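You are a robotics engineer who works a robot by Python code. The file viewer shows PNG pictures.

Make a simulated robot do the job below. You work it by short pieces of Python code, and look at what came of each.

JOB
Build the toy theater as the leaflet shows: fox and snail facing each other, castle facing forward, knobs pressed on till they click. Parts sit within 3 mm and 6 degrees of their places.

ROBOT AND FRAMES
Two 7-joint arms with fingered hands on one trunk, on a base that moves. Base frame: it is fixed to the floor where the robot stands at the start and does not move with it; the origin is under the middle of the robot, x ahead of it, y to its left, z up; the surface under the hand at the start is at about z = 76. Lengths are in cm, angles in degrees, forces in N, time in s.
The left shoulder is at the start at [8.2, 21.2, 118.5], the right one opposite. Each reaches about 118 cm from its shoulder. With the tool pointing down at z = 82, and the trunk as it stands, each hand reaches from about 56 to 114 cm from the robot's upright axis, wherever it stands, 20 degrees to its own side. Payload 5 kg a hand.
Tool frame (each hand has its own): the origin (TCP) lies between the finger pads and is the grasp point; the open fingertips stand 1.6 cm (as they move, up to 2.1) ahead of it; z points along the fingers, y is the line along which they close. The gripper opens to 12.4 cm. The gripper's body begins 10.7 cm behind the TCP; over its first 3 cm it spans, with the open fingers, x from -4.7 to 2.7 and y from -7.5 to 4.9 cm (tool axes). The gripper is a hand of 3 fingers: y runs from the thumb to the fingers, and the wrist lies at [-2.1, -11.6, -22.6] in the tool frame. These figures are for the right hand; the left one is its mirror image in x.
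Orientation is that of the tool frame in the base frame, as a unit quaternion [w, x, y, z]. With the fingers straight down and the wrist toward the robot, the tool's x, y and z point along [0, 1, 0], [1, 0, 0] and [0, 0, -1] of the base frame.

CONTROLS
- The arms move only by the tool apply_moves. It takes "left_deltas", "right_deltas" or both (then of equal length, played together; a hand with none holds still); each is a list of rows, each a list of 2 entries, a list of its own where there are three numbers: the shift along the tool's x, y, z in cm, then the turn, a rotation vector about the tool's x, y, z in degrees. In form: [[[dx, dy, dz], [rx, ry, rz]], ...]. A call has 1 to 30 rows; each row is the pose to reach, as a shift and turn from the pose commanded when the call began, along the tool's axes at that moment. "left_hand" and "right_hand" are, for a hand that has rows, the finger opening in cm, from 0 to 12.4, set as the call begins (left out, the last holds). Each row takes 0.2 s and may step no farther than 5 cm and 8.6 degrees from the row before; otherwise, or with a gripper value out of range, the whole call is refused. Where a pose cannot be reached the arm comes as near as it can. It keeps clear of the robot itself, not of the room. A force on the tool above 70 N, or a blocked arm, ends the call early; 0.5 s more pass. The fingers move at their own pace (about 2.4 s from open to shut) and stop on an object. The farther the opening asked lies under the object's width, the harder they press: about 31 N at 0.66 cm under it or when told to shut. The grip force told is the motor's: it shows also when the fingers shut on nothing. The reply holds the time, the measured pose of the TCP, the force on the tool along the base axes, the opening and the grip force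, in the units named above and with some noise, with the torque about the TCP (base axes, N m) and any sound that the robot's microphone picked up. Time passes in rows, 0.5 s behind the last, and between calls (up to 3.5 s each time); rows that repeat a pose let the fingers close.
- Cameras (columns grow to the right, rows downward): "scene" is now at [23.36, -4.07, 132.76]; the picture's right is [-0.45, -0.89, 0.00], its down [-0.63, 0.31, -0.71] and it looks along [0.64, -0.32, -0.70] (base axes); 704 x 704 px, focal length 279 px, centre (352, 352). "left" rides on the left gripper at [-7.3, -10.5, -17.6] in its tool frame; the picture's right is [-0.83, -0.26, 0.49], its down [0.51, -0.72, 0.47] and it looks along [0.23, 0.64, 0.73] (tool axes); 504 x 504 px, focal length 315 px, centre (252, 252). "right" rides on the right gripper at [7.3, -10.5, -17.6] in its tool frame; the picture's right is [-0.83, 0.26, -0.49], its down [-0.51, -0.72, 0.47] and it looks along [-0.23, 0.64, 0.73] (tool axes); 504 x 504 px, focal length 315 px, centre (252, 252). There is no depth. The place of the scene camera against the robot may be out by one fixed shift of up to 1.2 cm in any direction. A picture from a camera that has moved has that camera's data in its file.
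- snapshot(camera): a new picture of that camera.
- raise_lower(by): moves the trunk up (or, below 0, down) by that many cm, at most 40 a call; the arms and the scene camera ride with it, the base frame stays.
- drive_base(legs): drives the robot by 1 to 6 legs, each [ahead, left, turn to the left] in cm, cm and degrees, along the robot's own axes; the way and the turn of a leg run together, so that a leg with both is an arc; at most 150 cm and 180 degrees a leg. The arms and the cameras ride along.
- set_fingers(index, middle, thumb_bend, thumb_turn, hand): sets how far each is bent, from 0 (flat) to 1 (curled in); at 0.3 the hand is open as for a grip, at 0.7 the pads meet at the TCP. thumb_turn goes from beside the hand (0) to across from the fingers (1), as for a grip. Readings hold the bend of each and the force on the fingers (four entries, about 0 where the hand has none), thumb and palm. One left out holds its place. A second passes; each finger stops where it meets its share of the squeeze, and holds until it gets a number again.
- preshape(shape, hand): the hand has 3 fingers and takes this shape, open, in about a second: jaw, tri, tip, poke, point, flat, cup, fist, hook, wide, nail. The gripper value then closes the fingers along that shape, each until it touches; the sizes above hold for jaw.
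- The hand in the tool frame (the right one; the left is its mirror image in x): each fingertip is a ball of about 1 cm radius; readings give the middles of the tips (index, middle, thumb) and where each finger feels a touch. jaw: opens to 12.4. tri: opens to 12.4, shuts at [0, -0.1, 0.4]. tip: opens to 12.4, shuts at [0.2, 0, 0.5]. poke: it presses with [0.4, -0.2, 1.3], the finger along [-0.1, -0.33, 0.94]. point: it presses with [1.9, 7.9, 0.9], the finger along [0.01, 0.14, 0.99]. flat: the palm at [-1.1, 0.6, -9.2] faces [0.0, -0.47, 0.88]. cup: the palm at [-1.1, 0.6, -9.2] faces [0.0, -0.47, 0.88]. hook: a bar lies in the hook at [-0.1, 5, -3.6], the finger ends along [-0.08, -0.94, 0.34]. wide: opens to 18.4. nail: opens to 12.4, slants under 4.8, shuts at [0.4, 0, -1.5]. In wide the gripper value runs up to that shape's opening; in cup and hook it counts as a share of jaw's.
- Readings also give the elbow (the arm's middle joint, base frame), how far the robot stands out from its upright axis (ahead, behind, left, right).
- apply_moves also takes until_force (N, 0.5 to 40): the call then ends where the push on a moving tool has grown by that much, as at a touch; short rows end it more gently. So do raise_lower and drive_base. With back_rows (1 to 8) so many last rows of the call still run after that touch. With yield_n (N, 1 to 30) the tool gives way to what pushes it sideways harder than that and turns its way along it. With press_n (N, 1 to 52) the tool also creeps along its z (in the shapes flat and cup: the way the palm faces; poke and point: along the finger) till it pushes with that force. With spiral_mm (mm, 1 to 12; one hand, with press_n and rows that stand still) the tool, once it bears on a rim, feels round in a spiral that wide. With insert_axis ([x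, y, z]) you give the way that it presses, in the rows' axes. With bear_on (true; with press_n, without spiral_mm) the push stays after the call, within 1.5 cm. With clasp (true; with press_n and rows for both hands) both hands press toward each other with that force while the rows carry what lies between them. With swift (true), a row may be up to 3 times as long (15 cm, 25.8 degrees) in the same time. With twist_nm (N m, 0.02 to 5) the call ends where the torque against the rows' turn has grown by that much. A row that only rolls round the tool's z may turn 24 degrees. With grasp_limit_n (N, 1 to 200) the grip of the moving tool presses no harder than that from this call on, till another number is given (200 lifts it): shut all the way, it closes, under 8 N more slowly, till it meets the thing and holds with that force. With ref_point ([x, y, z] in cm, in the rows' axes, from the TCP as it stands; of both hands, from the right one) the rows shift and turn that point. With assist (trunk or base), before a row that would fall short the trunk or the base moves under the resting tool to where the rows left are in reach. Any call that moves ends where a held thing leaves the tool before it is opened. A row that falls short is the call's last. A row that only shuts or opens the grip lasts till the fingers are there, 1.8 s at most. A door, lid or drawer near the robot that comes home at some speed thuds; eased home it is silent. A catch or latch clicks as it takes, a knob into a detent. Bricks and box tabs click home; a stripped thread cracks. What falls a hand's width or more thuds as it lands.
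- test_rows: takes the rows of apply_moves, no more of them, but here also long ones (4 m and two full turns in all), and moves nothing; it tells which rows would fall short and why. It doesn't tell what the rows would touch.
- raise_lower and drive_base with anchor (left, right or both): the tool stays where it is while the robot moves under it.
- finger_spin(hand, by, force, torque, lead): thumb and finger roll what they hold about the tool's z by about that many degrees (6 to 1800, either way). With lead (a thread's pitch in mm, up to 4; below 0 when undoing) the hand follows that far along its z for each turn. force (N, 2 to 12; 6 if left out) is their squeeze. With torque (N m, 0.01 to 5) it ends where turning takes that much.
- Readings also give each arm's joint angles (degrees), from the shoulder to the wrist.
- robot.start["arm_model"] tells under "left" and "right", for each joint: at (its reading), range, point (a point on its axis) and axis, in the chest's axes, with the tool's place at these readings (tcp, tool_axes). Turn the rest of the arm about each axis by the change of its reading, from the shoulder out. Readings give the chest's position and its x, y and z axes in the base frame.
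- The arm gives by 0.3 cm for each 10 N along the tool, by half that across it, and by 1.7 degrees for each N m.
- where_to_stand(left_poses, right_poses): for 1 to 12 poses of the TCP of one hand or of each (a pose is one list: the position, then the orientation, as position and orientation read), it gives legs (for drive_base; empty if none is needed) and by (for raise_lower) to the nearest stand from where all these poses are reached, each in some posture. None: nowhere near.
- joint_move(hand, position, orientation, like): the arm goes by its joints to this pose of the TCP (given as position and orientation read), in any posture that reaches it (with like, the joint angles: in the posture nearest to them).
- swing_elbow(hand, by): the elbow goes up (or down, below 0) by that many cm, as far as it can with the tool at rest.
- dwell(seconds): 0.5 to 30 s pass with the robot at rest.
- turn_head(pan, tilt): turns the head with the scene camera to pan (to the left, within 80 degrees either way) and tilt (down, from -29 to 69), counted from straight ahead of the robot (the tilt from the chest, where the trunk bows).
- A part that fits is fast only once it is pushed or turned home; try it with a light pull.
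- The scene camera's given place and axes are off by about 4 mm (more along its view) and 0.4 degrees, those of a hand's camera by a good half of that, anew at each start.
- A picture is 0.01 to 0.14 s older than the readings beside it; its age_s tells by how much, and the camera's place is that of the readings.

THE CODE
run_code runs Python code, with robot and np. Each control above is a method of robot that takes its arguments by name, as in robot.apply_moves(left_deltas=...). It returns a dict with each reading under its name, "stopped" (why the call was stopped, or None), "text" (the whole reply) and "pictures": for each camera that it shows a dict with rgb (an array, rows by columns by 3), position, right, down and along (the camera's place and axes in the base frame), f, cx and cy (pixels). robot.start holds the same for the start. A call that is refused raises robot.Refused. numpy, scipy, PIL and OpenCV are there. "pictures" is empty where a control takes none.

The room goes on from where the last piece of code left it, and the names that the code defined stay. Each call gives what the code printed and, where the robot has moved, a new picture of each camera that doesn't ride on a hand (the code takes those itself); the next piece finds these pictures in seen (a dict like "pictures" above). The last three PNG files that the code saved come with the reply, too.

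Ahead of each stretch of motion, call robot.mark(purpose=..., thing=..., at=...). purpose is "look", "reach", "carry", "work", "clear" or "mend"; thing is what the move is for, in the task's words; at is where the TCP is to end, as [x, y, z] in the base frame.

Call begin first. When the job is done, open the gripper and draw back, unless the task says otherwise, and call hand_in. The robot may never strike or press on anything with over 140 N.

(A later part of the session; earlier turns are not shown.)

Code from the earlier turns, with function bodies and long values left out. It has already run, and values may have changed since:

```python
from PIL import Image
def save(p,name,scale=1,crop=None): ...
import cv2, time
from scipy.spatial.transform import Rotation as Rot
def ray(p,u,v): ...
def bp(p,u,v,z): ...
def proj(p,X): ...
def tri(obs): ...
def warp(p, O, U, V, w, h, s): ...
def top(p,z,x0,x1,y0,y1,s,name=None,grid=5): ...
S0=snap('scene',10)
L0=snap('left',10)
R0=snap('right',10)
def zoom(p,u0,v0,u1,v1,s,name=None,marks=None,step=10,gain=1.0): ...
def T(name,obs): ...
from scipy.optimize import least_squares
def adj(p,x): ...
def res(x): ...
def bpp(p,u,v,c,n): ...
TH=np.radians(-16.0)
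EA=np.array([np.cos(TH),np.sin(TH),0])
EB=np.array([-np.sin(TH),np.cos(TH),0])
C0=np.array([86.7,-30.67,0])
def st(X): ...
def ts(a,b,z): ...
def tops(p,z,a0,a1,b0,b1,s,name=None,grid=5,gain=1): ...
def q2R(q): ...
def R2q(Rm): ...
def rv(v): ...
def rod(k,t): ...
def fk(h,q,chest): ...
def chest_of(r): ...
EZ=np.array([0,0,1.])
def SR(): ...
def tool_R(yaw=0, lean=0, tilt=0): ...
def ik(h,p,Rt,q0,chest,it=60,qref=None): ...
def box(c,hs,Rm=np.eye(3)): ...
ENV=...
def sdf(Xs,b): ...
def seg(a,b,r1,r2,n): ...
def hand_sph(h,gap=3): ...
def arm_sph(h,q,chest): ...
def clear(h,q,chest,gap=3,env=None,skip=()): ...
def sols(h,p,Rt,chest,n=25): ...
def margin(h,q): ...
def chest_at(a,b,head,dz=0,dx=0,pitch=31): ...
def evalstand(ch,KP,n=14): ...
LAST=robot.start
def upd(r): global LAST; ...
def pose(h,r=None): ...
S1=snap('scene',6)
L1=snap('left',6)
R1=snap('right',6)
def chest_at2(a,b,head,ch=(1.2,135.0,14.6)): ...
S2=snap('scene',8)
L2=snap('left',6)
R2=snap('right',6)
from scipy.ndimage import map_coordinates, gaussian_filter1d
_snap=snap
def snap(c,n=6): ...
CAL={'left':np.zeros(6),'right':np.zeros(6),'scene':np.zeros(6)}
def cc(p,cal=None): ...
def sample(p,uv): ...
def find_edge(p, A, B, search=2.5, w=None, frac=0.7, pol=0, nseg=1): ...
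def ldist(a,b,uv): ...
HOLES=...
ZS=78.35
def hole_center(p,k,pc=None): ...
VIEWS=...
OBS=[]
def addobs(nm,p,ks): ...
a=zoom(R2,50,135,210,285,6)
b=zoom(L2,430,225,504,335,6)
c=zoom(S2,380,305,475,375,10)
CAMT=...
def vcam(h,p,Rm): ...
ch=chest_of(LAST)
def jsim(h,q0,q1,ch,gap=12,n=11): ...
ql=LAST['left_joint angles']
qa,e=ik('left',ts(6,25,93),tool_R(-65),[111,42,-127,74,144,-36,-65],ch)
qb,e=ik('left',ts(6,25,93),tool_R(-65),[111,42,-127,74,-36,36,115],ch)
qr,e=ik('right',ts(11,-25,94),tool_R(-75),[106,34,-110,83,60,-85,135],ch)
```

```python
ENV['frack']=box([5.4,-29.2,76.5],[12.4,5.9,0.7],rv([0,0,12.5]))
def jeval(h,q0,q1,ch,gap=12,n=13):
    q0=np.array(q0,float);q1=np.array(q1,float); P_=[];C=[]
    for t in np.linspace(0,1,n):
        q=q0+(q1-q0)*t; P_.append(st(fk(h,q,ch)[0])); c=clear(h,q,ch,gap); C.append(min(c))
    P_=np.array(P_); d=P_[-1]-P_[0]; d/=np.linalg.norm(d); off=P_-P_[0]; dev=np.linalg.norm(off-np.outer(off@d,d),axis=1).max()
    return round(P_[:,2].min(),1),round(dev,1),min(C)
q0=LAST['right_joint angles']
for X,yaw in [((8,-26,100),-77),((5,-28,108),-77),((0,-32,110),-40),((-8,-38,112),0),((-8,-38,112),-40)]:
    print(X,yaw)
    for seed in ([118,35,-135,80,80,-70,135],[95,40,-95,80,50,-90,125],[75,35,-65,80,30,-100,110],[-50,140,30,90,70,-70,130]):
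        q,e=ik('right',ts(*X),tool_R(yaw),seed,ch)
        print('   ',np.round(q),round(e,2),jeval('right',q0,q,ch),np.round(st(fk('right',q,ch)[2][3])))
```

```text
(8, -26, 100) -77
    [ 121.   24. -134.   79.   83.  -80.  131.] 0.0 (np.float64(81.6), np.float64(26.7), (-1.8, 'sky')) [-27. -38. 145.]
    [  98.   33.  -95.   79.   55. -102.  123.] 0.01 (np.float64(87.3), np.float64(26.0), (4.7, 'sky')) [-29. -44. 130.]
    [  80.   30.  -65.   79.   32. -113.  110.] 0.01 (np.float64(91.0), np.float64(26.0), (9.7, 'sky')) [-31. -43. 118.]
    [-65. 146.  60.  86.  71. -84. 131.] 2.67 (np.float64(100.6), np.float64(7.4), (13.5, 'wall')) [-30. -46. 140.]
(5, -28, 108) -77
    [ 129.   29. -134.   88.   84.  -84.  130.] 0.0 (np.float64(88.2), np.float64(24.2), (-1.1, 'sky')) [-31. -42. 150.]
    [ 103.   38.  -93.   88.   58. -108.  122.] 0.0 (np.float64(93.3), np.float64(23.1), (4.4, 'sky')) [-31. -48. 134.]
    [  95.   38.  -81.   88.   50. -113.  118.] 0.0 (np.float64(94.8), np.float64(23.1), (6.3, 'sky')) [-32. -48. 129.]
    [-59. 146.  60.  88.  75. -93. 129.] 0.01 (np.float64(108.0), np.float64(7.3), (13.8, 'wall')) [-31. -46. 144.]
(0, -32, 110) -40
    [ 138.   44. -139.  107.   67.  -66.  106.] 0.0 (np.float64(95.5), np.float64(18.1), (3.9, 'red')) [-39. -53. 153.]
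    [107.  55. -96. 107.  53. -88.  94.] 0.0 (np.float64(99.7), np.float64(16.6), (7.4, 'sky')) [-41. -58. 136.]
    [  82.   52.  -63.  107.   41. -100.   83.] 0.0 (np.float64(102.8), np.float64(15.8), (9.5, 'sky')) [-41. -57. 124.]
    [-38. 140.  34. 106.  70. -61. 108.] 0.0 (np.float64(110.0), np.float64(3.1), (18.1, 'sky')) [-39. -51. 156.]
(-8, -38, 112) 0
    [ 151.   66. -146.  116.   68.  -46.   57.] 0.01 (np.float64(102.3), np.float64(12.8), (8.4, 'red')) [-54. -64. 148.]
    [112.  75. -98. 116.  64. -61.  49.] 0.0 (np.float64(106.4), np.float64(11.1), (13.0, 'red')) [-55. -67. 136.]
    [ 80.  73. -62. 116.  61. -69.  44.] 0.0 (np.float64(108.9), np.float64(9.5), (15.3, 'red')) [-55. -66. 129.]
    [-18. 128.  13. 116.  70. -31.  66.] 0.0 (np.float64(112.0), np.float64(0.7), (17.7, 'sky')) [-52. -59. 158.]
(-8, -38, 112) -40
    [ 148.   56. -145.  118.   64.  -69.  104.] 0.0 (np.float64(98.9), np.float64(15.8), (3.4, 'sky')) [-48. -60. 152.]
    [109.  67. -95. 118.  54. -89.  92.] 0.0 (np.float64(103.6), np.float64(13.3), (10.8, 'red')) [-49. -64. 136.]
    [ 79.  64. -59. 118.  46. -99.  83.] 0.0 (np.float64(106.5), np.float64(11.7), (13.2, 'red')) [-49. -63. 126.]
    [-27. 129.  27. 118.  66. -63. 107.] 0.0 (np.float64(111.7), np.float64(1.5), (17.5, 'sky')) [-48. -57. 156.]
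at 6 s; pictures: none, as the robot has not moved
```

```python
def fl(v): return [float(x) for x in v]
def brief(r,hs=('left','right')):
    print('t',r.get('t'),'stopped:',r['stopped'])
    for k,v in r.items():
        if k in('text','pictures','stopped','t') : continue
        if k.startswith('left_') or k.startswith('right_') or k in ('trunk travel left (down, up)','robot x, y, heading','stands out','chest position','chest axes','head pan, tilt'): continue
        print('  *',k,v)
    for h in hs:
        p,Rm=pose(h,r); 
        print(' ',h,'st',st(p),'z',SR().T@Rm[:,2],'y',SR().T@Rm[:,1],'F(st)',SR().T@np.array(r[h+'_contact_force']),'T',SR().T@np.array(r[h+'_ft_torque']),'gap',r[h+'_finger_gap'],'grip',r[h+'_grasp_force'],r[h+'_finger forces'])
        print('     q',r[h+'_joint angles'],clear(h,r[h+'_joint angles'],chest_of(r),r[h+'_finger_gap']))
robot.mark(purpose='clear',thing='stage',at=fl(ts(6,25,93)))
r=upd(robot.joint_move(hand='left',position=fl(ts(6,25,93)),orientation=R2q(tool_R(-65)),like=fl(qa))); brief(r)
q,e=ik('right',ts(-6,-36,109),tool_R(-30),[105,65,-92,115,55,-82,80],chest_of(LAST)); print(q,e,jeval('right',LAST['right_joint angles'],q,chest_of(LAST)))
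robot.mark(purpose='reach',thing='mushroom',at=fl(ts(13,-24,82)))
try:
    r=upd(robot.joint_move(hand='right',position=fl(ts(-6,-36,109)),orientation=R2q(tool_R(-30)),like=fl(q))); brief(r); print(r['text'])
except robot.Refused as ex: print(ex)
L3=snap('left');R3=snap('right');save(L3,'a.png',2);save(R3,'b.png',2)
```

```text
t 10.1 stopped: None
  left st [ 6.06 25.05 92.93] z [-0. -0. -1.] y [ 0.42 -0.91  0.  ] F(st) [-0.38 -0.11 -1.1 ] T [-0.01 -0.    0.01] gap 12.36 grip 0.1 [0.1, 0.0, 0.1, 0.0, 0.1, 0.0]
     q [107.6, 44.0, -120.5, 74.5, 136.7, -38.4, -61.0] [(12.1, 'leaflet'), (13.8, 'leaflet')]
  right st [-25.18 -48.87 116.17] z [-0.  0. -1.] y [ 1.   -0.01 -0.  ] F(st) [-0.06  0.19 -0.4 ] T [-0.03  0.01  0.01] gap 12.37 grip 0.1 [0.0, 0.1, 0.1, 0.0, 0.1, 0.0]
     q [12.3, 143.4, -30.9, 130.2, 67.9, -4.4, 65.8] [(23.1, 'sky'), (41.4, 'pur1')]
[103.58  65.82 -92.84 116.03  51.17 -81.39  83.85] 0.00017720220648745623 (np.float64(102.3), np.float64(13.7), (9.0, 'red'))
t 15.9 stopped: None
  left st [ 5.91 25.04 92.95] z [-0. -0. -1.] y [ 0.42 -0.91  0.  ] F(st) [-0.08  0.29 -0.3 ] T [0.02 0.02 0.01] gap 12.36 grip 0.0 [0.1, 0.0, 0.0, 0.1, 0.0, 0.1]
     q [107.7, 44.0, -120.5, 74.7, 136.6, -38.2, -60.9] [(12.1, 'leaflet'), (14.0, 'leaflet')]
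  right st [ -5.98 -36.03 109.04] z [ 0. -0. -1.] y [ 0.86 -0.5   0.  ] F(st) [ 0.23  0.27 -0.1 ] T [-0.    0.04 -0.02] gap 12.37 grip 0.1 [0.0, 0.0, 0.0, 0.0, 0.0, 0.0]
     q [100.3, 65.7, -88.8, 116.1, 50.4, -83.0, 83.1] [(15.3, 'sky'), (31.4, 'red')]
t: 15.9
left_position: [99.28, -8.23, 92.95]
left_orientation: [0.001, 0.997, 0.078, -0.001]
left_contact_force: [0.0, 0.3, -0.3]
left_ft_torque: [0.02, 0.01, 0.01]
left_finger_gap: 12.36
left_grasp_force: 0.0
left_shape: jaw
left_bend: [0.3, 0.3, 0.3, 0.97]
left_finger forces: [0.1, 0.0, 0.0, 0.1, 0.0, 0.1]
left_fingertips: [[-0.82, 7.1, 0.38], [1.57, 7.2, 0.48], [0.0, -7.21, 0.14]]
left_joint angles: [107.7, 44.0, -120.5, 74.7, 136.6, -38.2, -60.9]
left_elbow: [68.54, 28.42, 134.65]
right_position: [71.02, -63.66, 109.04]
right_orientation: [0.001, 0.928, 0.373, 0.0]
right_contact_force: [0.3, 0.2, -0.1]
right_ft_torque: [0.01, 0.04, -0.02]
right_finger_gap: 12.37
right_grasp_force: 0.1
right_shape: jaw
right_bend: [0.3, 0.3, 0.3, 0.97]
right_finger forces: [0.0, 0.0, 0.0, 0.0, 0.0, 0.0]
right_fingertips: [[0.84, 7.1, 0.39], [-1.55, 7.24, 0.47], [-0.05, -7.14, 0.2]]
right_joint angles: [100.3, 65.7, -88.8, 116.1, 50.4, -83.0, 83.1]
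right_elbow: [23.23, -78.42, 132.73]
trunk travel left (down, up): [-52.9, 3.5]
robot x, y, heading: [15.71, -10.25, -16.3]
stands out: [86.3, 26.0, 61.3, 71.4]
chest position: [16.81, -10.67, 135.23]
chest axes: [[0.9288, -0.2724, -0.2512], [0.2815, 0.9596, 0.0001], [0.2411, -0.0708, 0.9679]]
head pan, tilt: [-4.1, 49.9]
at 16 s; pictures: scene, a.png, b.png
```

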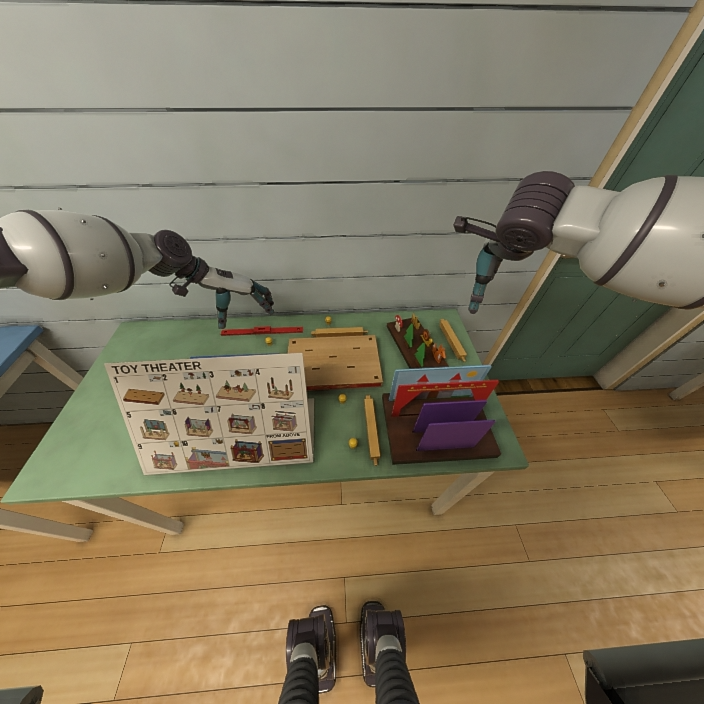

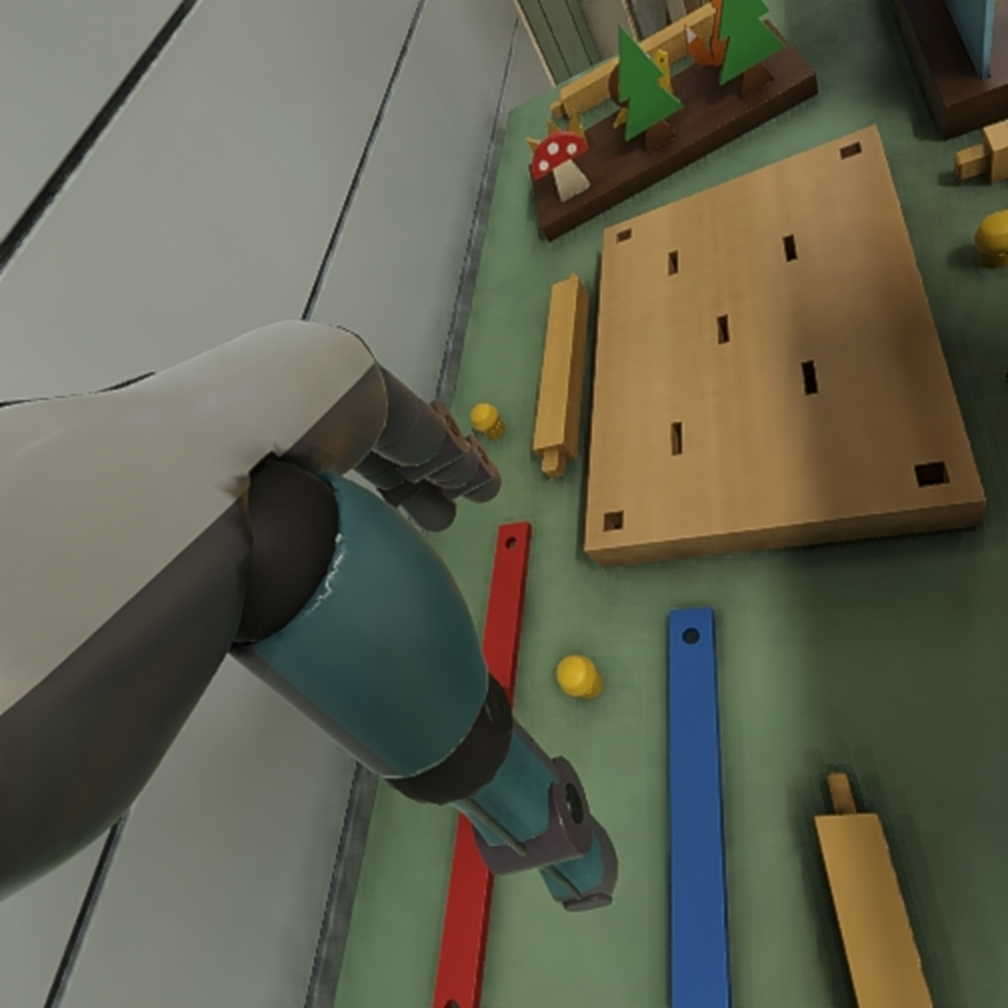

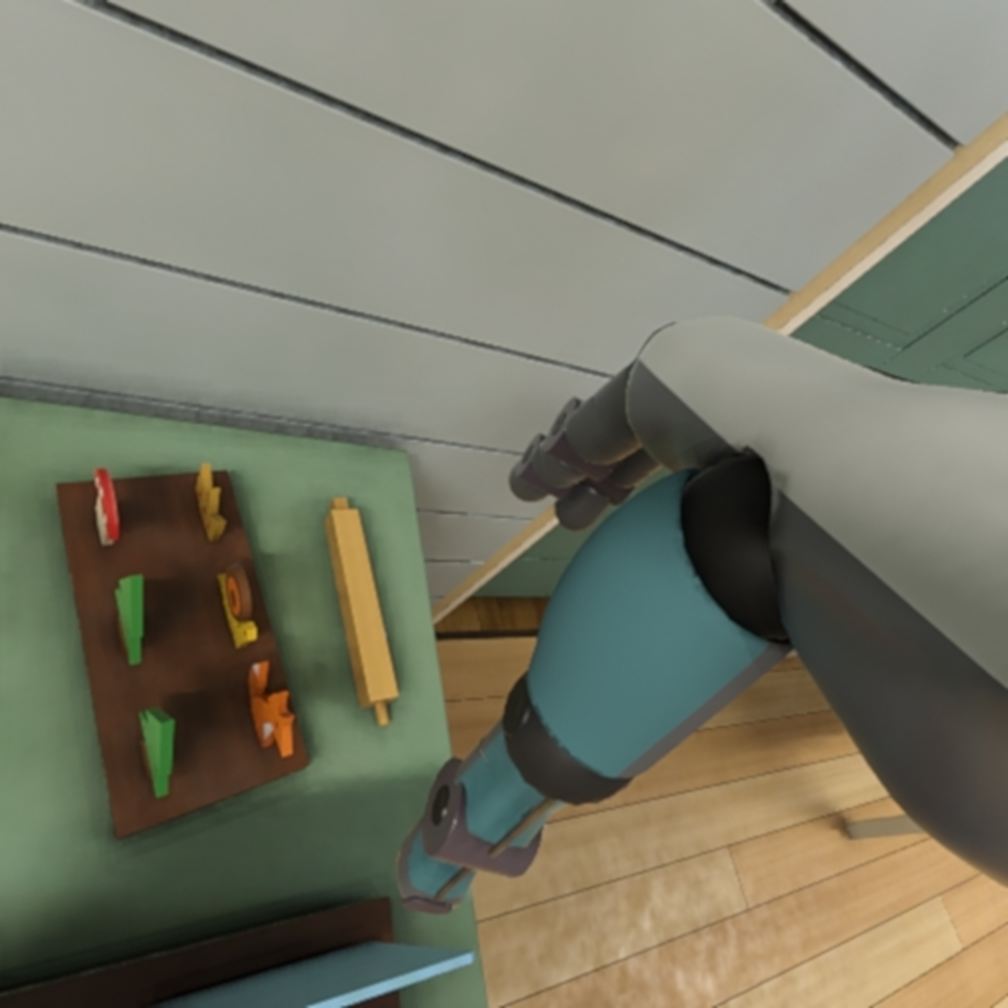

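```python
addobs('L3',L3,list(HOLES))
top_=tops(cc(L3),ZS,-12,12,-17,17,36,'a.png',grid=0)
zoom(L3,255,0,415,125,8,'b.png');zoom(R3,20,222,210,425,6,'c.png')
```

```text
L3 BL (array([306.74, 260.54]), array([-0.21, -0.35]), array([1.24, 1.24]))
L3 BR (array([312.02, 117.91]), array([-0.27, -0.47]), array([1.28, 1.2 ]))
L3 FL None
L3 FR (array([425.29,  75.37]), array([-0.32, -0.43]), array([1.23, 1.19]))
L3 tl (array([338.28, 219.27]), array([-0.11, -0.36]), array([0.65, 2.48]))
L3 tr (array([336.51, 131.49]), array([-0.13, -0.44]), array([0.7 , 2.45]))
L3 m (array([361.5 , 164.77]), array([-0.14, -0.38]), array([0.64, 2.44]))
L3 fl (array([404.91, 188.74]), array([-0.17, -0.35]), array([0.62, 2.43]))
L3 fr (array([395.01, 124.03]), array([-0.19, -0.4 ]), array([0.63, 2.42]))
at 16 s; pictures: a.png, b.png, c.png
```

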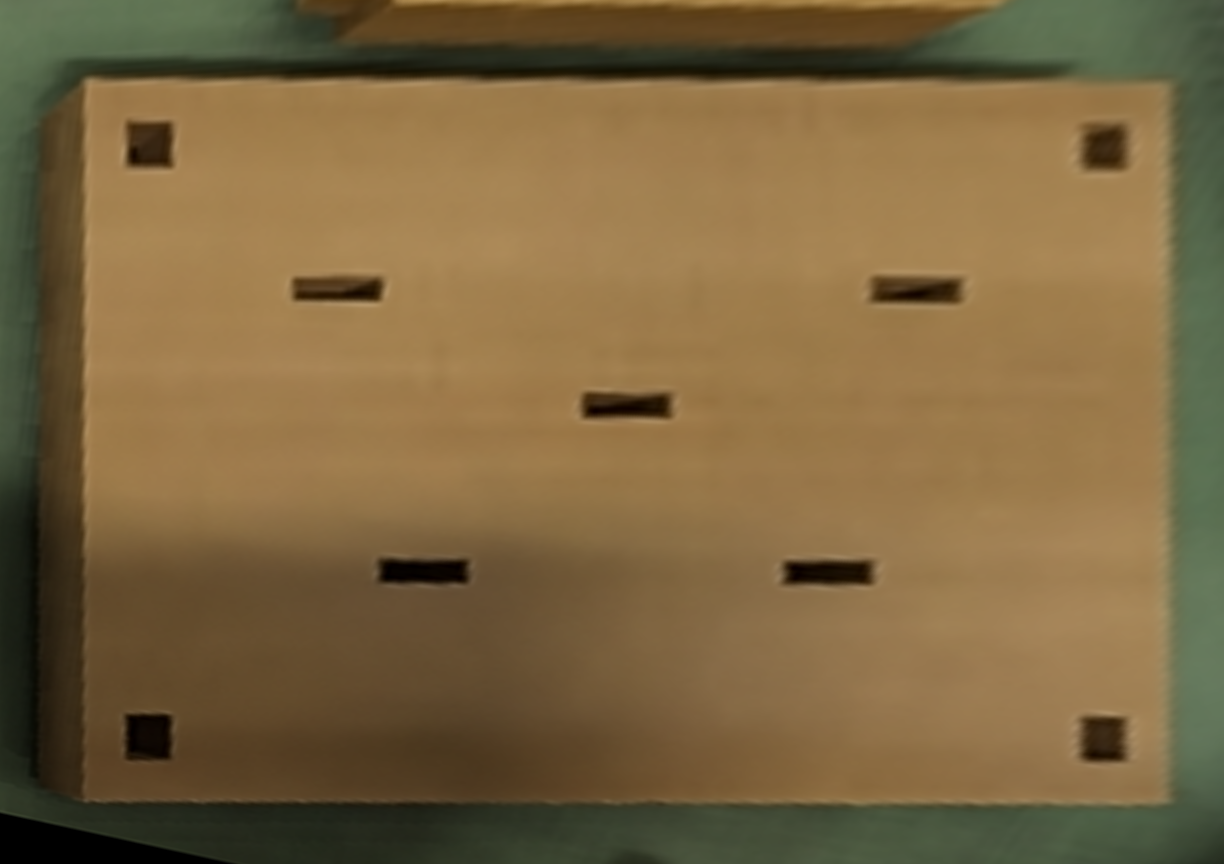

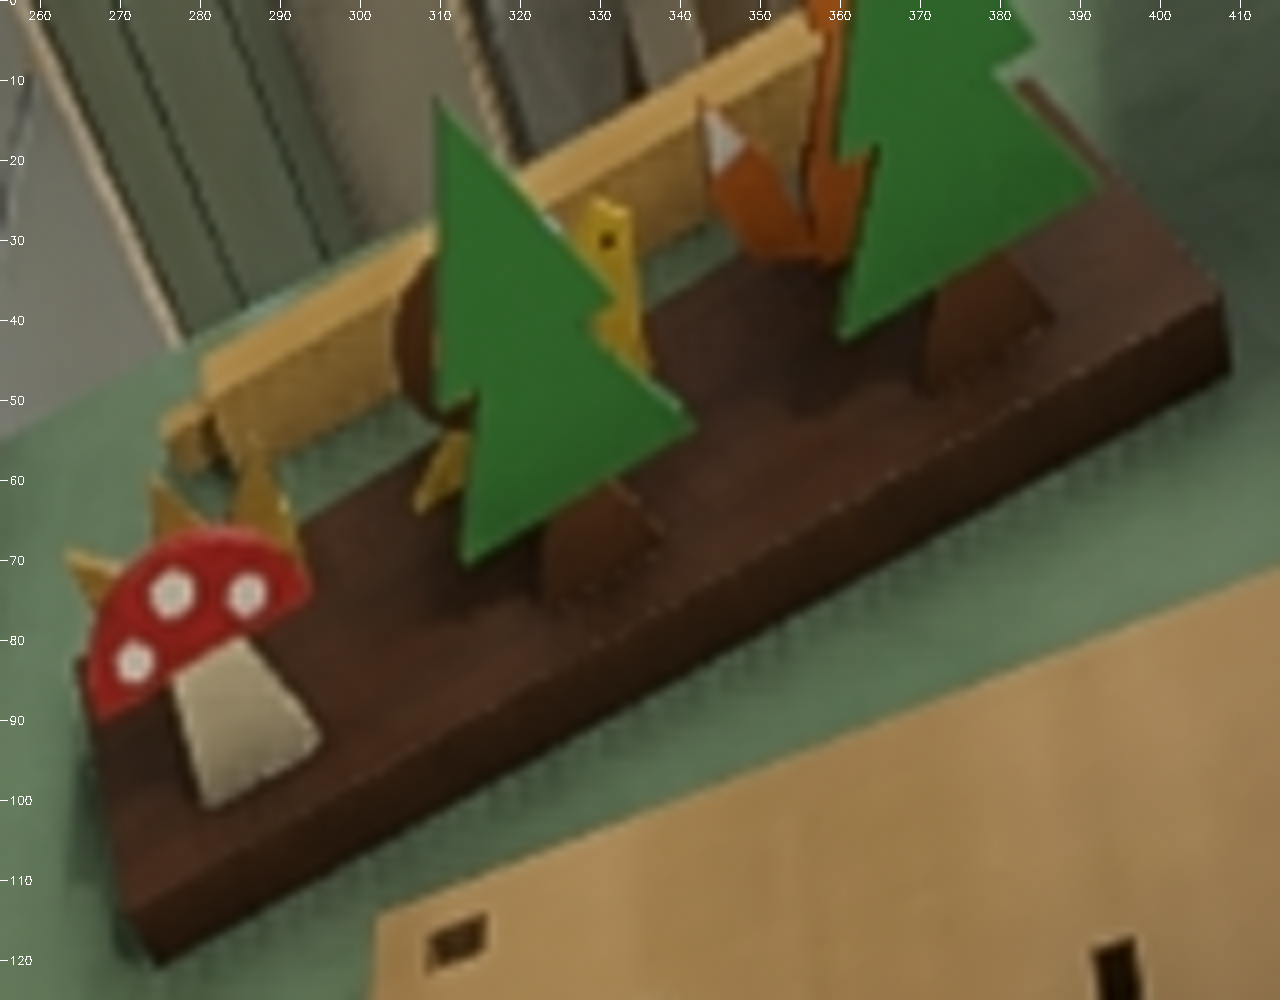

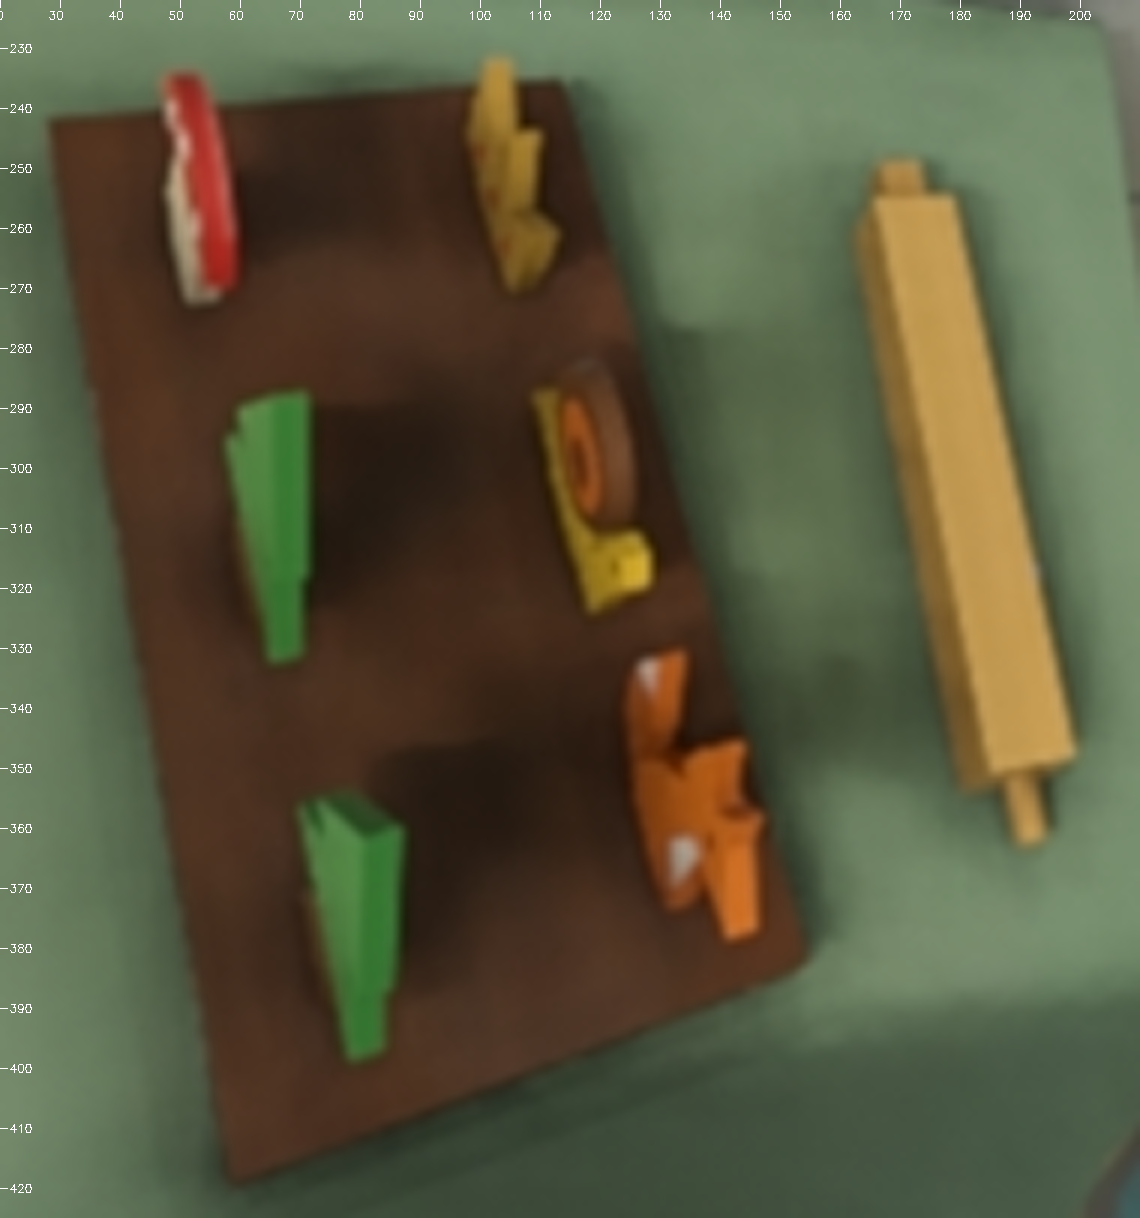

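```python
HOLES={'BL':(8.2,13.2,.62,.62),'BR':(8.2,-13.2,.62,.62),'FL':(-8.2,13.2,.62,.62),'FR':(-8.2,-13.2,.62,.62),'tl':(4.2,8,.31,1.22),'tr':(4.2,-8,.31,1.22),'m':(1.0,0,.31,1.22),'fl':(-3.6,5.6,.31,1.22),'fr':(-3.6,-5.6,.31,1.22)}
OBS.append(('L3',L3,'FL',proj(cc(L3),ts(12-737/36,17-149/36,ZS))))
TIES={'rk1':[('L3',L3,(271,113.7)),('R3',R3,(28.2,241.8)),('R2',R2,(108.5,155)),('L2',L2,(446.5,283.3))],
      'rk4':[('L3',L3,(407.6,36.6)),('R3',R3,(57.8,419.5)),('R2',R2,(62,245.5))],
      'rk2':[('R3',R3,(114,235.3)),('R2',R2,(160.5,177.5))],'rk3':[('R3',R3,(155,382)),('R2',R2,(129.5,267))]}
OLD={'L0','L1','R0','R1'}
from scipy.sparse import lil_matrix
def bundle(verbose=True,sp=0.06,sr=0.06,apply=True):
    global C0,EA,EB,TH,ZS
    names=sorted({o[0] for o in OBS}|{o[0] for v in TIES.values() for o in v}); tk=list(TIES)
    pv={o[0]:o[1] for o in OBS}; pv.update({o[0]:o[1] for v in TIES.values() for o in v})
    X0=[tri([(cc(p),)+tuple(uv) for _,p,uv in TIES[k]])[0] for k in tk]
    x0=np.r_[CAL['left'],CAL['right'],0,0,0,ZS,0,0,0,np.zeros(6*len(names)),np.ravel(X0)]
    def res(x,full=False):
        cal={'left':x[:6],'right':x[6:12]}; r=[]; pcs={}
        for i,n in enumerate(names):
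            d=x[19+6*i:25+6*i]; q=adj(cc(pv[n],cal),d)
            if n in OLD:
                Rz=rv([0,0,x[18]]); q['position']=Rz@q['position']+[x[16],x[17],0]
                for k in ('right','down','along'): q[k]=Rz@q[k]
            pcs[n]=q
        c,s=np.cos(np.radians(x[14])),np.sin(np.radians(x[14]))
        for n,p,k,uv in OBS:
            a,b=HOLES[k][:2]; r+=list((proj(pcs[n],ts(x[12]+c*a-s*b,x[13]+s*a+c*b,x[15]))-uv)/0.25)
        Xs=x[19+6*len(names):].reshape(-1,3)
        for X,k in zip(Xs,tk):
            for n,p,uv in TIES[k]: r+=list((proj(pcs[n],X)-uv)/0.45)
        nr=len(r)
        r+=list(x[:3]/0.2)+list(x[3:6]/0.2)+list(x[6:9]/0.2)+list(x[9:12]/0.2)+list(x[16:19]/0.3)
        r+=list((x[19:19+6*len(names)].reshape(-1,6)/[sp,sp,sp,sr,sr,sr]).ravel())
        return (np.array(r),nr) if full else np.array(r)
    so=least_squares(res,x0); x=so.x; cov=np.sqrt(np.diag(np.linalg.inv(so.jac.T@so.jac))); r,nr=res(x,True)
    if verbose:
        print('left',x[:6],cov[:6]);print('right',x[6:12],cov[6:12]);print('stage',x[12:16],cov[12:16],'old',x[16:19],'rms',r[:nr].std(),np.abs(r[:nr]).max())
        for i,n in enumerate(names): print('  ',n,x[19+6*i:25+6*i])
    if apply:
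        CAL['left']=x[:6].copy();CAL['right']=x[6:12].copy()
        C0=ts(x[12],x[13],0); TH=TH+np.radians(x[14]); EA=np.array([np.cos(TH),np.sin(TH),0]); EB=np.array([-np.sin(TH),np.cos(TH),0]); ZS=x[15]
    out=dict(zip(tk,st(x[19+6*len(names):].reshape(-1,3))))
    if verbose: print(out,C0,np.degrees(TH))
    return out
tp=bundle()
```

```text
left [-0.02  0.02 -0.14  0.11  0.12  0.11] [0.13 0.12 0.13 0.09 0.11 0.1 ]
right [-0.02  0.12  0.05  0.16  0.01  0.07] [0.14 0.14 0.14 0.11 0.11 0.1 ]
stage [-0.46 -0.19 -0.32 78.61] [0.09 0.1  0.12 0.16] old [-0.18  0.   -0.02] rms 0.4688025186364806 2.1600917051134476
   L0 [ 0.03 -0.    0.02 -0.01 -0.04  0.01]
   L1 [-0.02  0.01 -0.    0.01  0.02 -0.  ]
   L2 [-0.01 -0.   -0.01 -0.01  0.01  0.02]
   L3 [ 0.    0.01  0.    0.   -0.01 -0.04]
   R0 [-0.01 -0.01 -0.   -0.    0.    0.01]
   R1 [-0.01  0.    0.01  0.02 -0.   -0.  ]
   R2 [ 0.02 -0.02  0.03 -0.03 -0.03 -0.  ]
   R3 [ 0.    0.02 -0.04  0.02  0.01  0.  ]
{'rk1': array([ 16.89, -20.45,  77.5 ]), 'rk4': array([ -7.35, -25.94,  77.49]), 'rk2': array([ 19.34, -32.02,  77.72]), 'rk3': array([ -4.68, -37.62,  77.53])} [ 86.21 -30.72   0.  ] -16.31551308105764
at 16 s; pictures: none, as the robot has not moved
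```

```python
def T2(obs): 
    X,e=tri([(cc(p),u,v) for p,u,v in obs]); return st(X),np.round(np.abs(e).max(),1)
ang=np.degrees(np.arctan2(*(tp['rk1']-tp['rk4']+tp['rk2']-tp['rk3'])[[1,0]])); RC=(tp['rk1']+tp['rk2']+tp['rk3']+tp['rk4'])/4; print(ang,RC)
RA=ang; RC[2]=0
def rk(X): return (np.array(X)-RC)@rv([0,0,RA])
def kr(u,v,z): return rv([0,0,RA])@np.array([u,v,z])+RC
for nm,o in {'m stem near':[(L3,295.2,92.5),(R3,51.2,272.5)],'m cap near':[(L3,294,74),(R3,53.5,270.5)],'t1 apex':[(L3,309.6,12),(R3,66,287.5)],'t1 near':[(L3,342,53.3),(R3,65,332.5)],'t1 far':[(L3,313,71),(R3,57.3,294)],'t2 near':[(L3,392.7,23),(R3,78,399)],'t2 far':[(L3,360.3,43),(R3,69.5,355.5)],'snail tail':[(L3,307,64.3),(R3,108.7,287.2)],'snail eye':[(L3,331,30),(R3,122.3,316.7)],'fox tail':[(L3,342.5,12.5),(R3,128,331.5)],'crown mid':[(L3,274,59.5),(R3,105.5,244)],'crown far':[(L3,263,69),(R3,101,231.7)]}.items():
    X,e=T2(o); print(nm,X,rk(X),e)
def planeview(p,O,U,V,u0,u1,v0,v1,s,grid=1,gain=1.0):
    # stage-coordinates plane: O + U*u + V*v ; picture right=U, up=V
    Ow=ts(*O);Uw=SR()@np.array(U,float);Vw=SR()@np.array(V,float)
    im=warp(cc(p) if 'cam' in p else p,Ow+Uw*u0+Vw*v1,Uw,-Vw,u1-u0,v1-v0,s)
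    im=np.clip(im.astype(float)*gain,0,255).astype(np.uint8)
    if grid:
        for u in np.arange(np.ceil(u0/grid)*grid,u1,grid):
            i=int(round((u-u0)*s)); cv2.putText(im,'%g'%u,(i-6,12),0,0.35,(255,255,255),1)
            for v in np.arange(np.ceil(v0/grid)*grid,v1,grid): cv2.drawMarker(im,(i,int(round((v1-v)*s))),(255,255,255),0,3,1)
        for v in np.arange(np.ceil(v0/grid)*grid,v1,grid): cv2.putText(im,'%g'%v,(1,int(round((v1-v)*s))+4),0,0.35,(255,255,255),1)
    return im
def sv(im,name): Image.fromarray(im).save(name)
RU=rv([0,0,RA])@[1,0,0]; RV=rv([0,0,RA])@[0,1,0]
sv(planeview(L3,kr(0,3.65,0),-RU,EZ,-13,13,75,89,50,gain=1.3),'a.png')
sv(planeview(L3,kr(0,-2.85,0),-RU,EZ,-13,13,75,89,50,gain=1.3),'b.png')
```

```text
12.94268916572164 [  6.05 -29.01  77.56]
m stem near [ 12.13 -23.72  77.6 ] [ 7.11  3.8  77.6 ] 0.1
m cap near [ 10.99 -23.99  80.79] [ 5.94  3.79 80.79] 0.4
t1 apex [  5.41 -25.4   88.05] [ 0.19  3.66 88.05] 0.0
t1 near [  2.72 -25.94  79.54] [-2.55  3.74 79.54] 0.4
t1 far [  8.02 -24.69  79.49] [ 2.88  3.77 79.49] 0.2
t2 near [ -5.57 -27.84  79.62] [-11.06   3.74  79.62] 0.6
t2 far [ -0.31 -26.63  79.5 ] [-5.67  3.75 79.5 ] 0.0
snail tail [ 10.08 -31.41  77.52] [ 3.39 -3.24 77.52] 0.2
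snail eye [  4.26 -32.77  80.72] [-2.58 -3.26 80.72] 0.3
fox tail [  1.68 -33.18  82.32] [-5.19 -3.09 82.32] 0.5
crown mid [ 15.2  -30.27  81.75] [ 8.63 -3.27 81.75] 0.3
crown far [ 17.68 -29.66  81.29] [11.18 -3.24 81.29] 0.3
at 16 s; pictures: a.png, b.png
```

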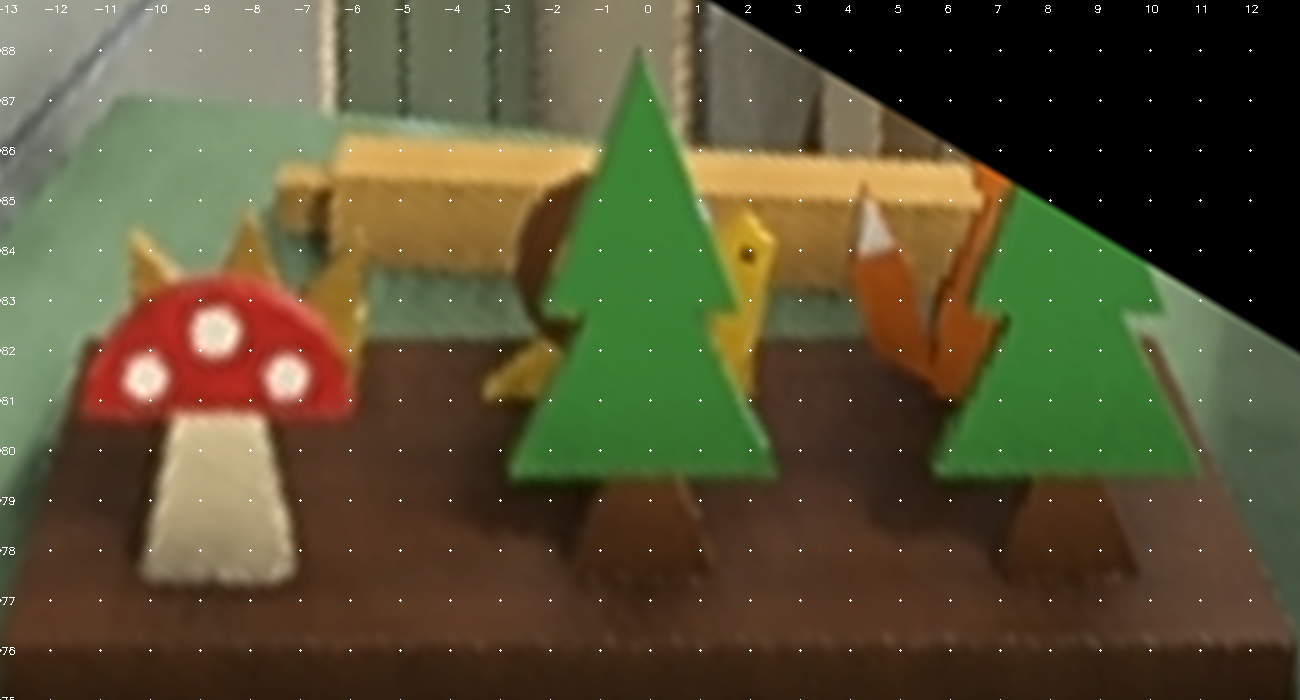

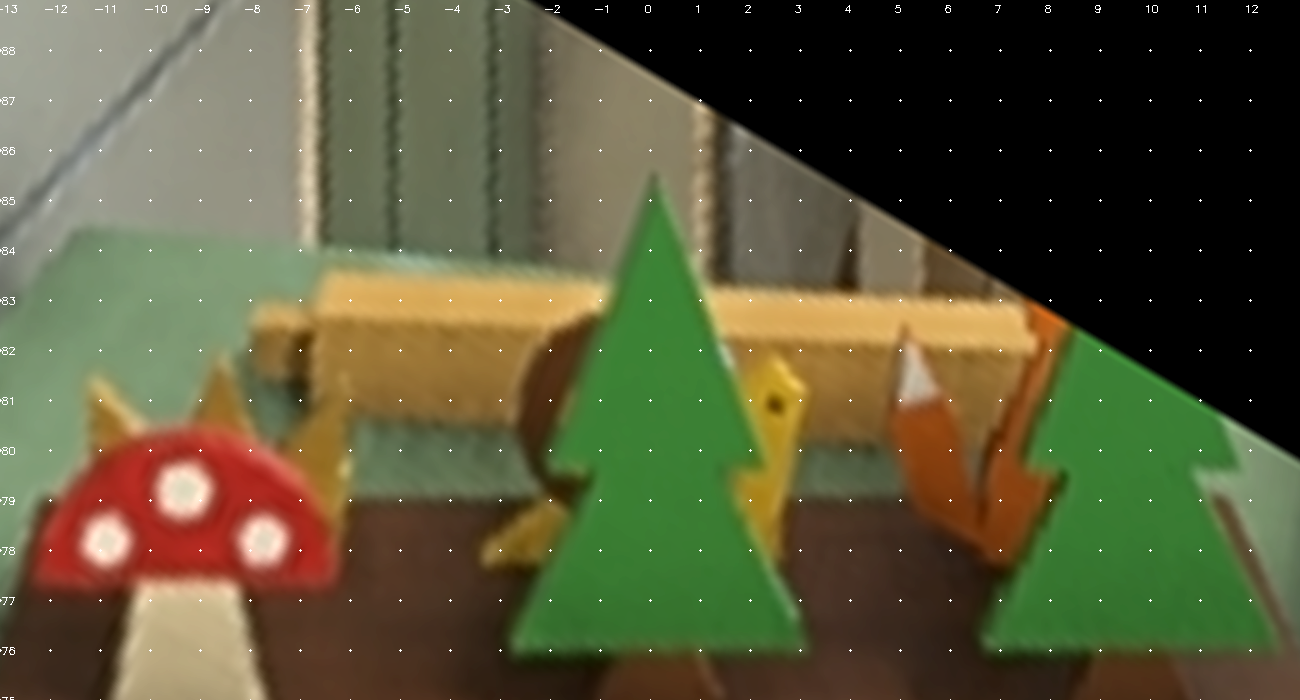

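```python
from scipy.spatial.transform import Slerp
CMD={'left':(ts(6,25,93)*0+pose('left')[0],pose('left')[1]),'right':pose('right')}
def W(X,yaw=0,lean=0,tilt=0): return (ts(*X),tool_R(yaw,lean,tilt))
def rang(Ra,Rb): return np.degrees(np.linalg.norm(Rot.from_matrix(Ra.T@Rb).as_rotvec()))
def interp(A,B,t): return (A[0]*(1-t)+B[0]*t, A[1]@Rot.from_rotvec(Rot.from_matrix(A[1].T@B[1]).as_rotvec()*t).as_matrix())
def plan(start,wps,v=4.0,w=7.5,blend=3.0,vend=0.8,vstart=1.0,acc=1.2,n=None):
    pts=[start]+list(wps); k=v/w
    def dist(A,B): return max(np.linalg.norm(A[0]-B[0]),k*rang(A[1],B[1]),1e-6)
    bl=blend if hasattr(blend,'__len__') else [blend]*len(pts)
    dense=[pts[0]]; cur=pts[0]
    for i in range(1,len(pts)):
        if i<len(pts)-1:
            d1,d2=dist(pts[i-1],pts[i]),dist(pts[i],pts[i+1]); b=bl[i-1]
            A=interp(pts[i],pts[i-1],min(b/d1,0.5)); B=interp(pts[i],pts[i+1],min(b/d2,0.5))
            dense+=[interp(cur,A,t) for t in np.linspace(0,1,12)[1:]]
            dense+=[interp(interp(A,pts[i],t),interp(pts[i],B,t),t) for t in np.linspace(0,1,12)[1:]]; cur=B
        else: dense+=[interp(cur,pts[i],t) for t in np.linspace(0,1,12)[1:]]
    s=np.r_[0,np.cumsum([dist(dense[i],dense[i+1]) for i in range(len(dense)-1)])]; L=s[-1]
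    g=np.linspace(0,L,400); vel=np.minimum(v,np.minimum(np.sqrt(min(vstart,v)**2+2*acc*g),np.sqrt(min(vend,v)**2+2*acc*0.6*(L-g))))
    tt=np.r_[0,np.cumsum(np.diff(g)/(0.5*(vel[1:]+vel[:-1])))]; N=max(int(np.ceil(tt[-1]-1e-6)),n or 1)
    out=[]
    for sv_ in np.interp(np.linspace(0,tt[-1],N+1)[1:],tt,g):
        i=min(np.searchsorted(s,sv_,side='right')-1,len(dense)-2); out.append(interp(dense[i],dense[i+1],min(1,(sv_-s[i])/(s[i+1]-s[i]))))
    out[-1]=pts[-1]
    return out
def rows_of(start,poses): return [[fl(np.round(start[1].T@(p-start[0]),4)),fl(np.round(np.degrees(Rot.from_matrix(start[1].T@Rm).as_rotvec()),4))] for p,Rm in poses]
def sim(h,poses,gap=3,q=None,skip=(),every=2,ch=None,quiet=False):
    ch=ch or chest_of(LAST); q=np.array(LAST[h+'_joint angles'] if q is None else q,float); wh=(99,'');wa=(99,'');em=0;mm=99
    for i,(p,Rm) in enumerate(poses):
        q,e=ik(h,p,Rm,q,ch); c=clear(h,q,ch,gap,skip=skip); wh=min(wh,c[0]+(i,));wa=min(wa,c[1]+(i,));em=max(em,e);mm=min(mm,margin(h,q))
        if not quiet and (i%every==0 or i==len(poses)-1): print('   ',i,st(p),np.round(q),round(e,2),c)
    print('sim',h,len(poses),'rows hand',wh,'arm',wa,'err',round(em,2),'margin',round(mm),'q',np.round(q)); return q
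def test(h,poses):
    r=robot.test_rows(**{h+'_deltas':rows_of(CMD[h],poses[:30])}); print('test:',r['text'].split('\n'+h+' fingertips')[0])
def run(right=None,left=None,rg=None,lg=None,show=True,**kw):
    PS={h:list(v) for h,v in (('right',right),('left',left)) if v is not None}
    N=max(len(v) for v in PS.values())
    for h in PS: PS[h]+= [PS[h][-1]]*(N-len(PS[h]))
    for i in range(0,N,30):
        a=dict(kw)
        for h in PS: a[h+'_deltas']=rows_of(CMD[h],PS[h][i:i+30])
        if i==0:
            if rg is not None: a['right_hand']=float(rg)
            if lg is not None: a['left_hand']=float(lg)
        r=upd(robot.apply_moves(**a))
        for h in PS:
            tgt=PS[h][i:i+30][-1]; m=pose(h)
            if r['stopped'] or 'press_n' in kw or 'yield_n' in kw: CMD[h]=m
            else: CMD[h]=tgt
            if show: print(h,'err pos(st)',SR().T@(m[0]-tgt[0]),'rot',round(rang(m[1],tgt[1]),2))
        if r['stopped']: break
    if show: brief(r,tuple(PS))
    return r
def hold(h,n): return [CMD[h]]*n
def off(Pz,da=0,db=0,dz=0): return (Pz[0]+SR()@np.array([da,db,dz],float),Pz[1])
YP=RA-90
G=kr(8.65,3.35,82.1); print(G)
ps=plan(CMD['right'],[W(G+[0,0,9],YP)])
sim('right',ps,3); test('right',ps)
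```

```text
[ 13.73 -23.81  82.1 ]
    0 [ -4.27 -35.22 108.05] [100.  64. -89. 114.  49. -84.  86.] 0.0 [(16.8, 'sky'), (30.3, 'sky')]
    2 [  0.07 -32.46 103.96] [ 97.  55. -90. 106.  47. -89.  97.] 0.0 [(17.1, 'sky'), (26.5, 'sky')]
    4 [  5.32 -29.14  99.02] [ 94.  44. -91.  93.  46. -93. 107.] 0.0 [(16.6, 'wall'), (21.3, 'wall')]
    6 [ 10.05 -26.14  94.57] [ 91.  33. -90.  78.  47. -96. 114.] 0.0 [(10.7, 'wall'), (14.7, 'wall')]
    8 [ 12.97 -24.29  91.81] [ 90.  26. -90.  66.  47. -96. 117.] 0.0 [(6.2, 'wall'), (10.6, 'wall')]
    9 [ 13.73 -23.81  91.1 ] [ 90.  24. -90.  62.  48. -96. 118.] 0.0 [(5.0, 'wall'), (9.5, 'wall')]
sim right 10 rows hand (5.0, 'wall', 9) arm (9.5, 'wall', 9) err 0.0 margin 19 q [ 90.  24. -90.  62.  48. -96. 118.]
test: every row is in reach
at 16 s; pictures: scene
```

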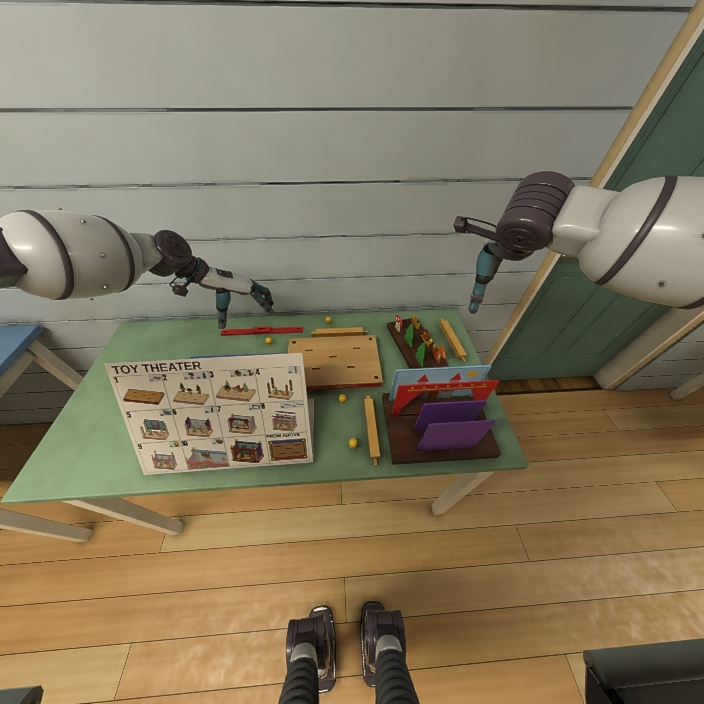

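```python
ENV['wall']=box([36.5,0,100],[10,200,100])
ps=plan(CMD['right'],[W(G+[0,0,12],YP),W(G+[0,0,4.5],YP)],blend=5)
robot.mark(purpose='reach',thing='mushroom',at=fl(ts(*G)))
r=run(right=ps,rg=3.0); print(r['right_fingertips'])
R4=snap('right');L4=snap('left');S4=snap('scene')
save(R4,'a.png',2);zoom(L4,230,0,430,140,6,'b.png');zoom(S4,340,200,480,360,6,'c.png')
```

```text
right err pos(st) [-0.06  0.06  0.06] rot 0.23
t 18.7 stopped: None
  * right joints allow a turn about the tool's z of [40.0, -100.0]
  right st [ 13.67 -23.75  86.66] z [-0.  0. -1.] y [ 0.22 -0.97 -0.  ] F(st) [-0.04  0.51  0.6 ] T [-0.01 -0.02 -0.02] gap 3.1 grip 0.0 [0.0, 0.0, 0.0, 0.1, 0.0, 0.0]
     q [87.6, 22.4, -91.7, 59.2, 47.6, -92.3, 119.0] [(5.6, 'wall'), (10.0, 'wall')]
[[0.76, 2.52, 0.42], [-1.44, 2.47, 0.54], [-0.03, -2.59, 0.32]]
at 19 s; pictures: scene, a.png, b.png, c.png
```

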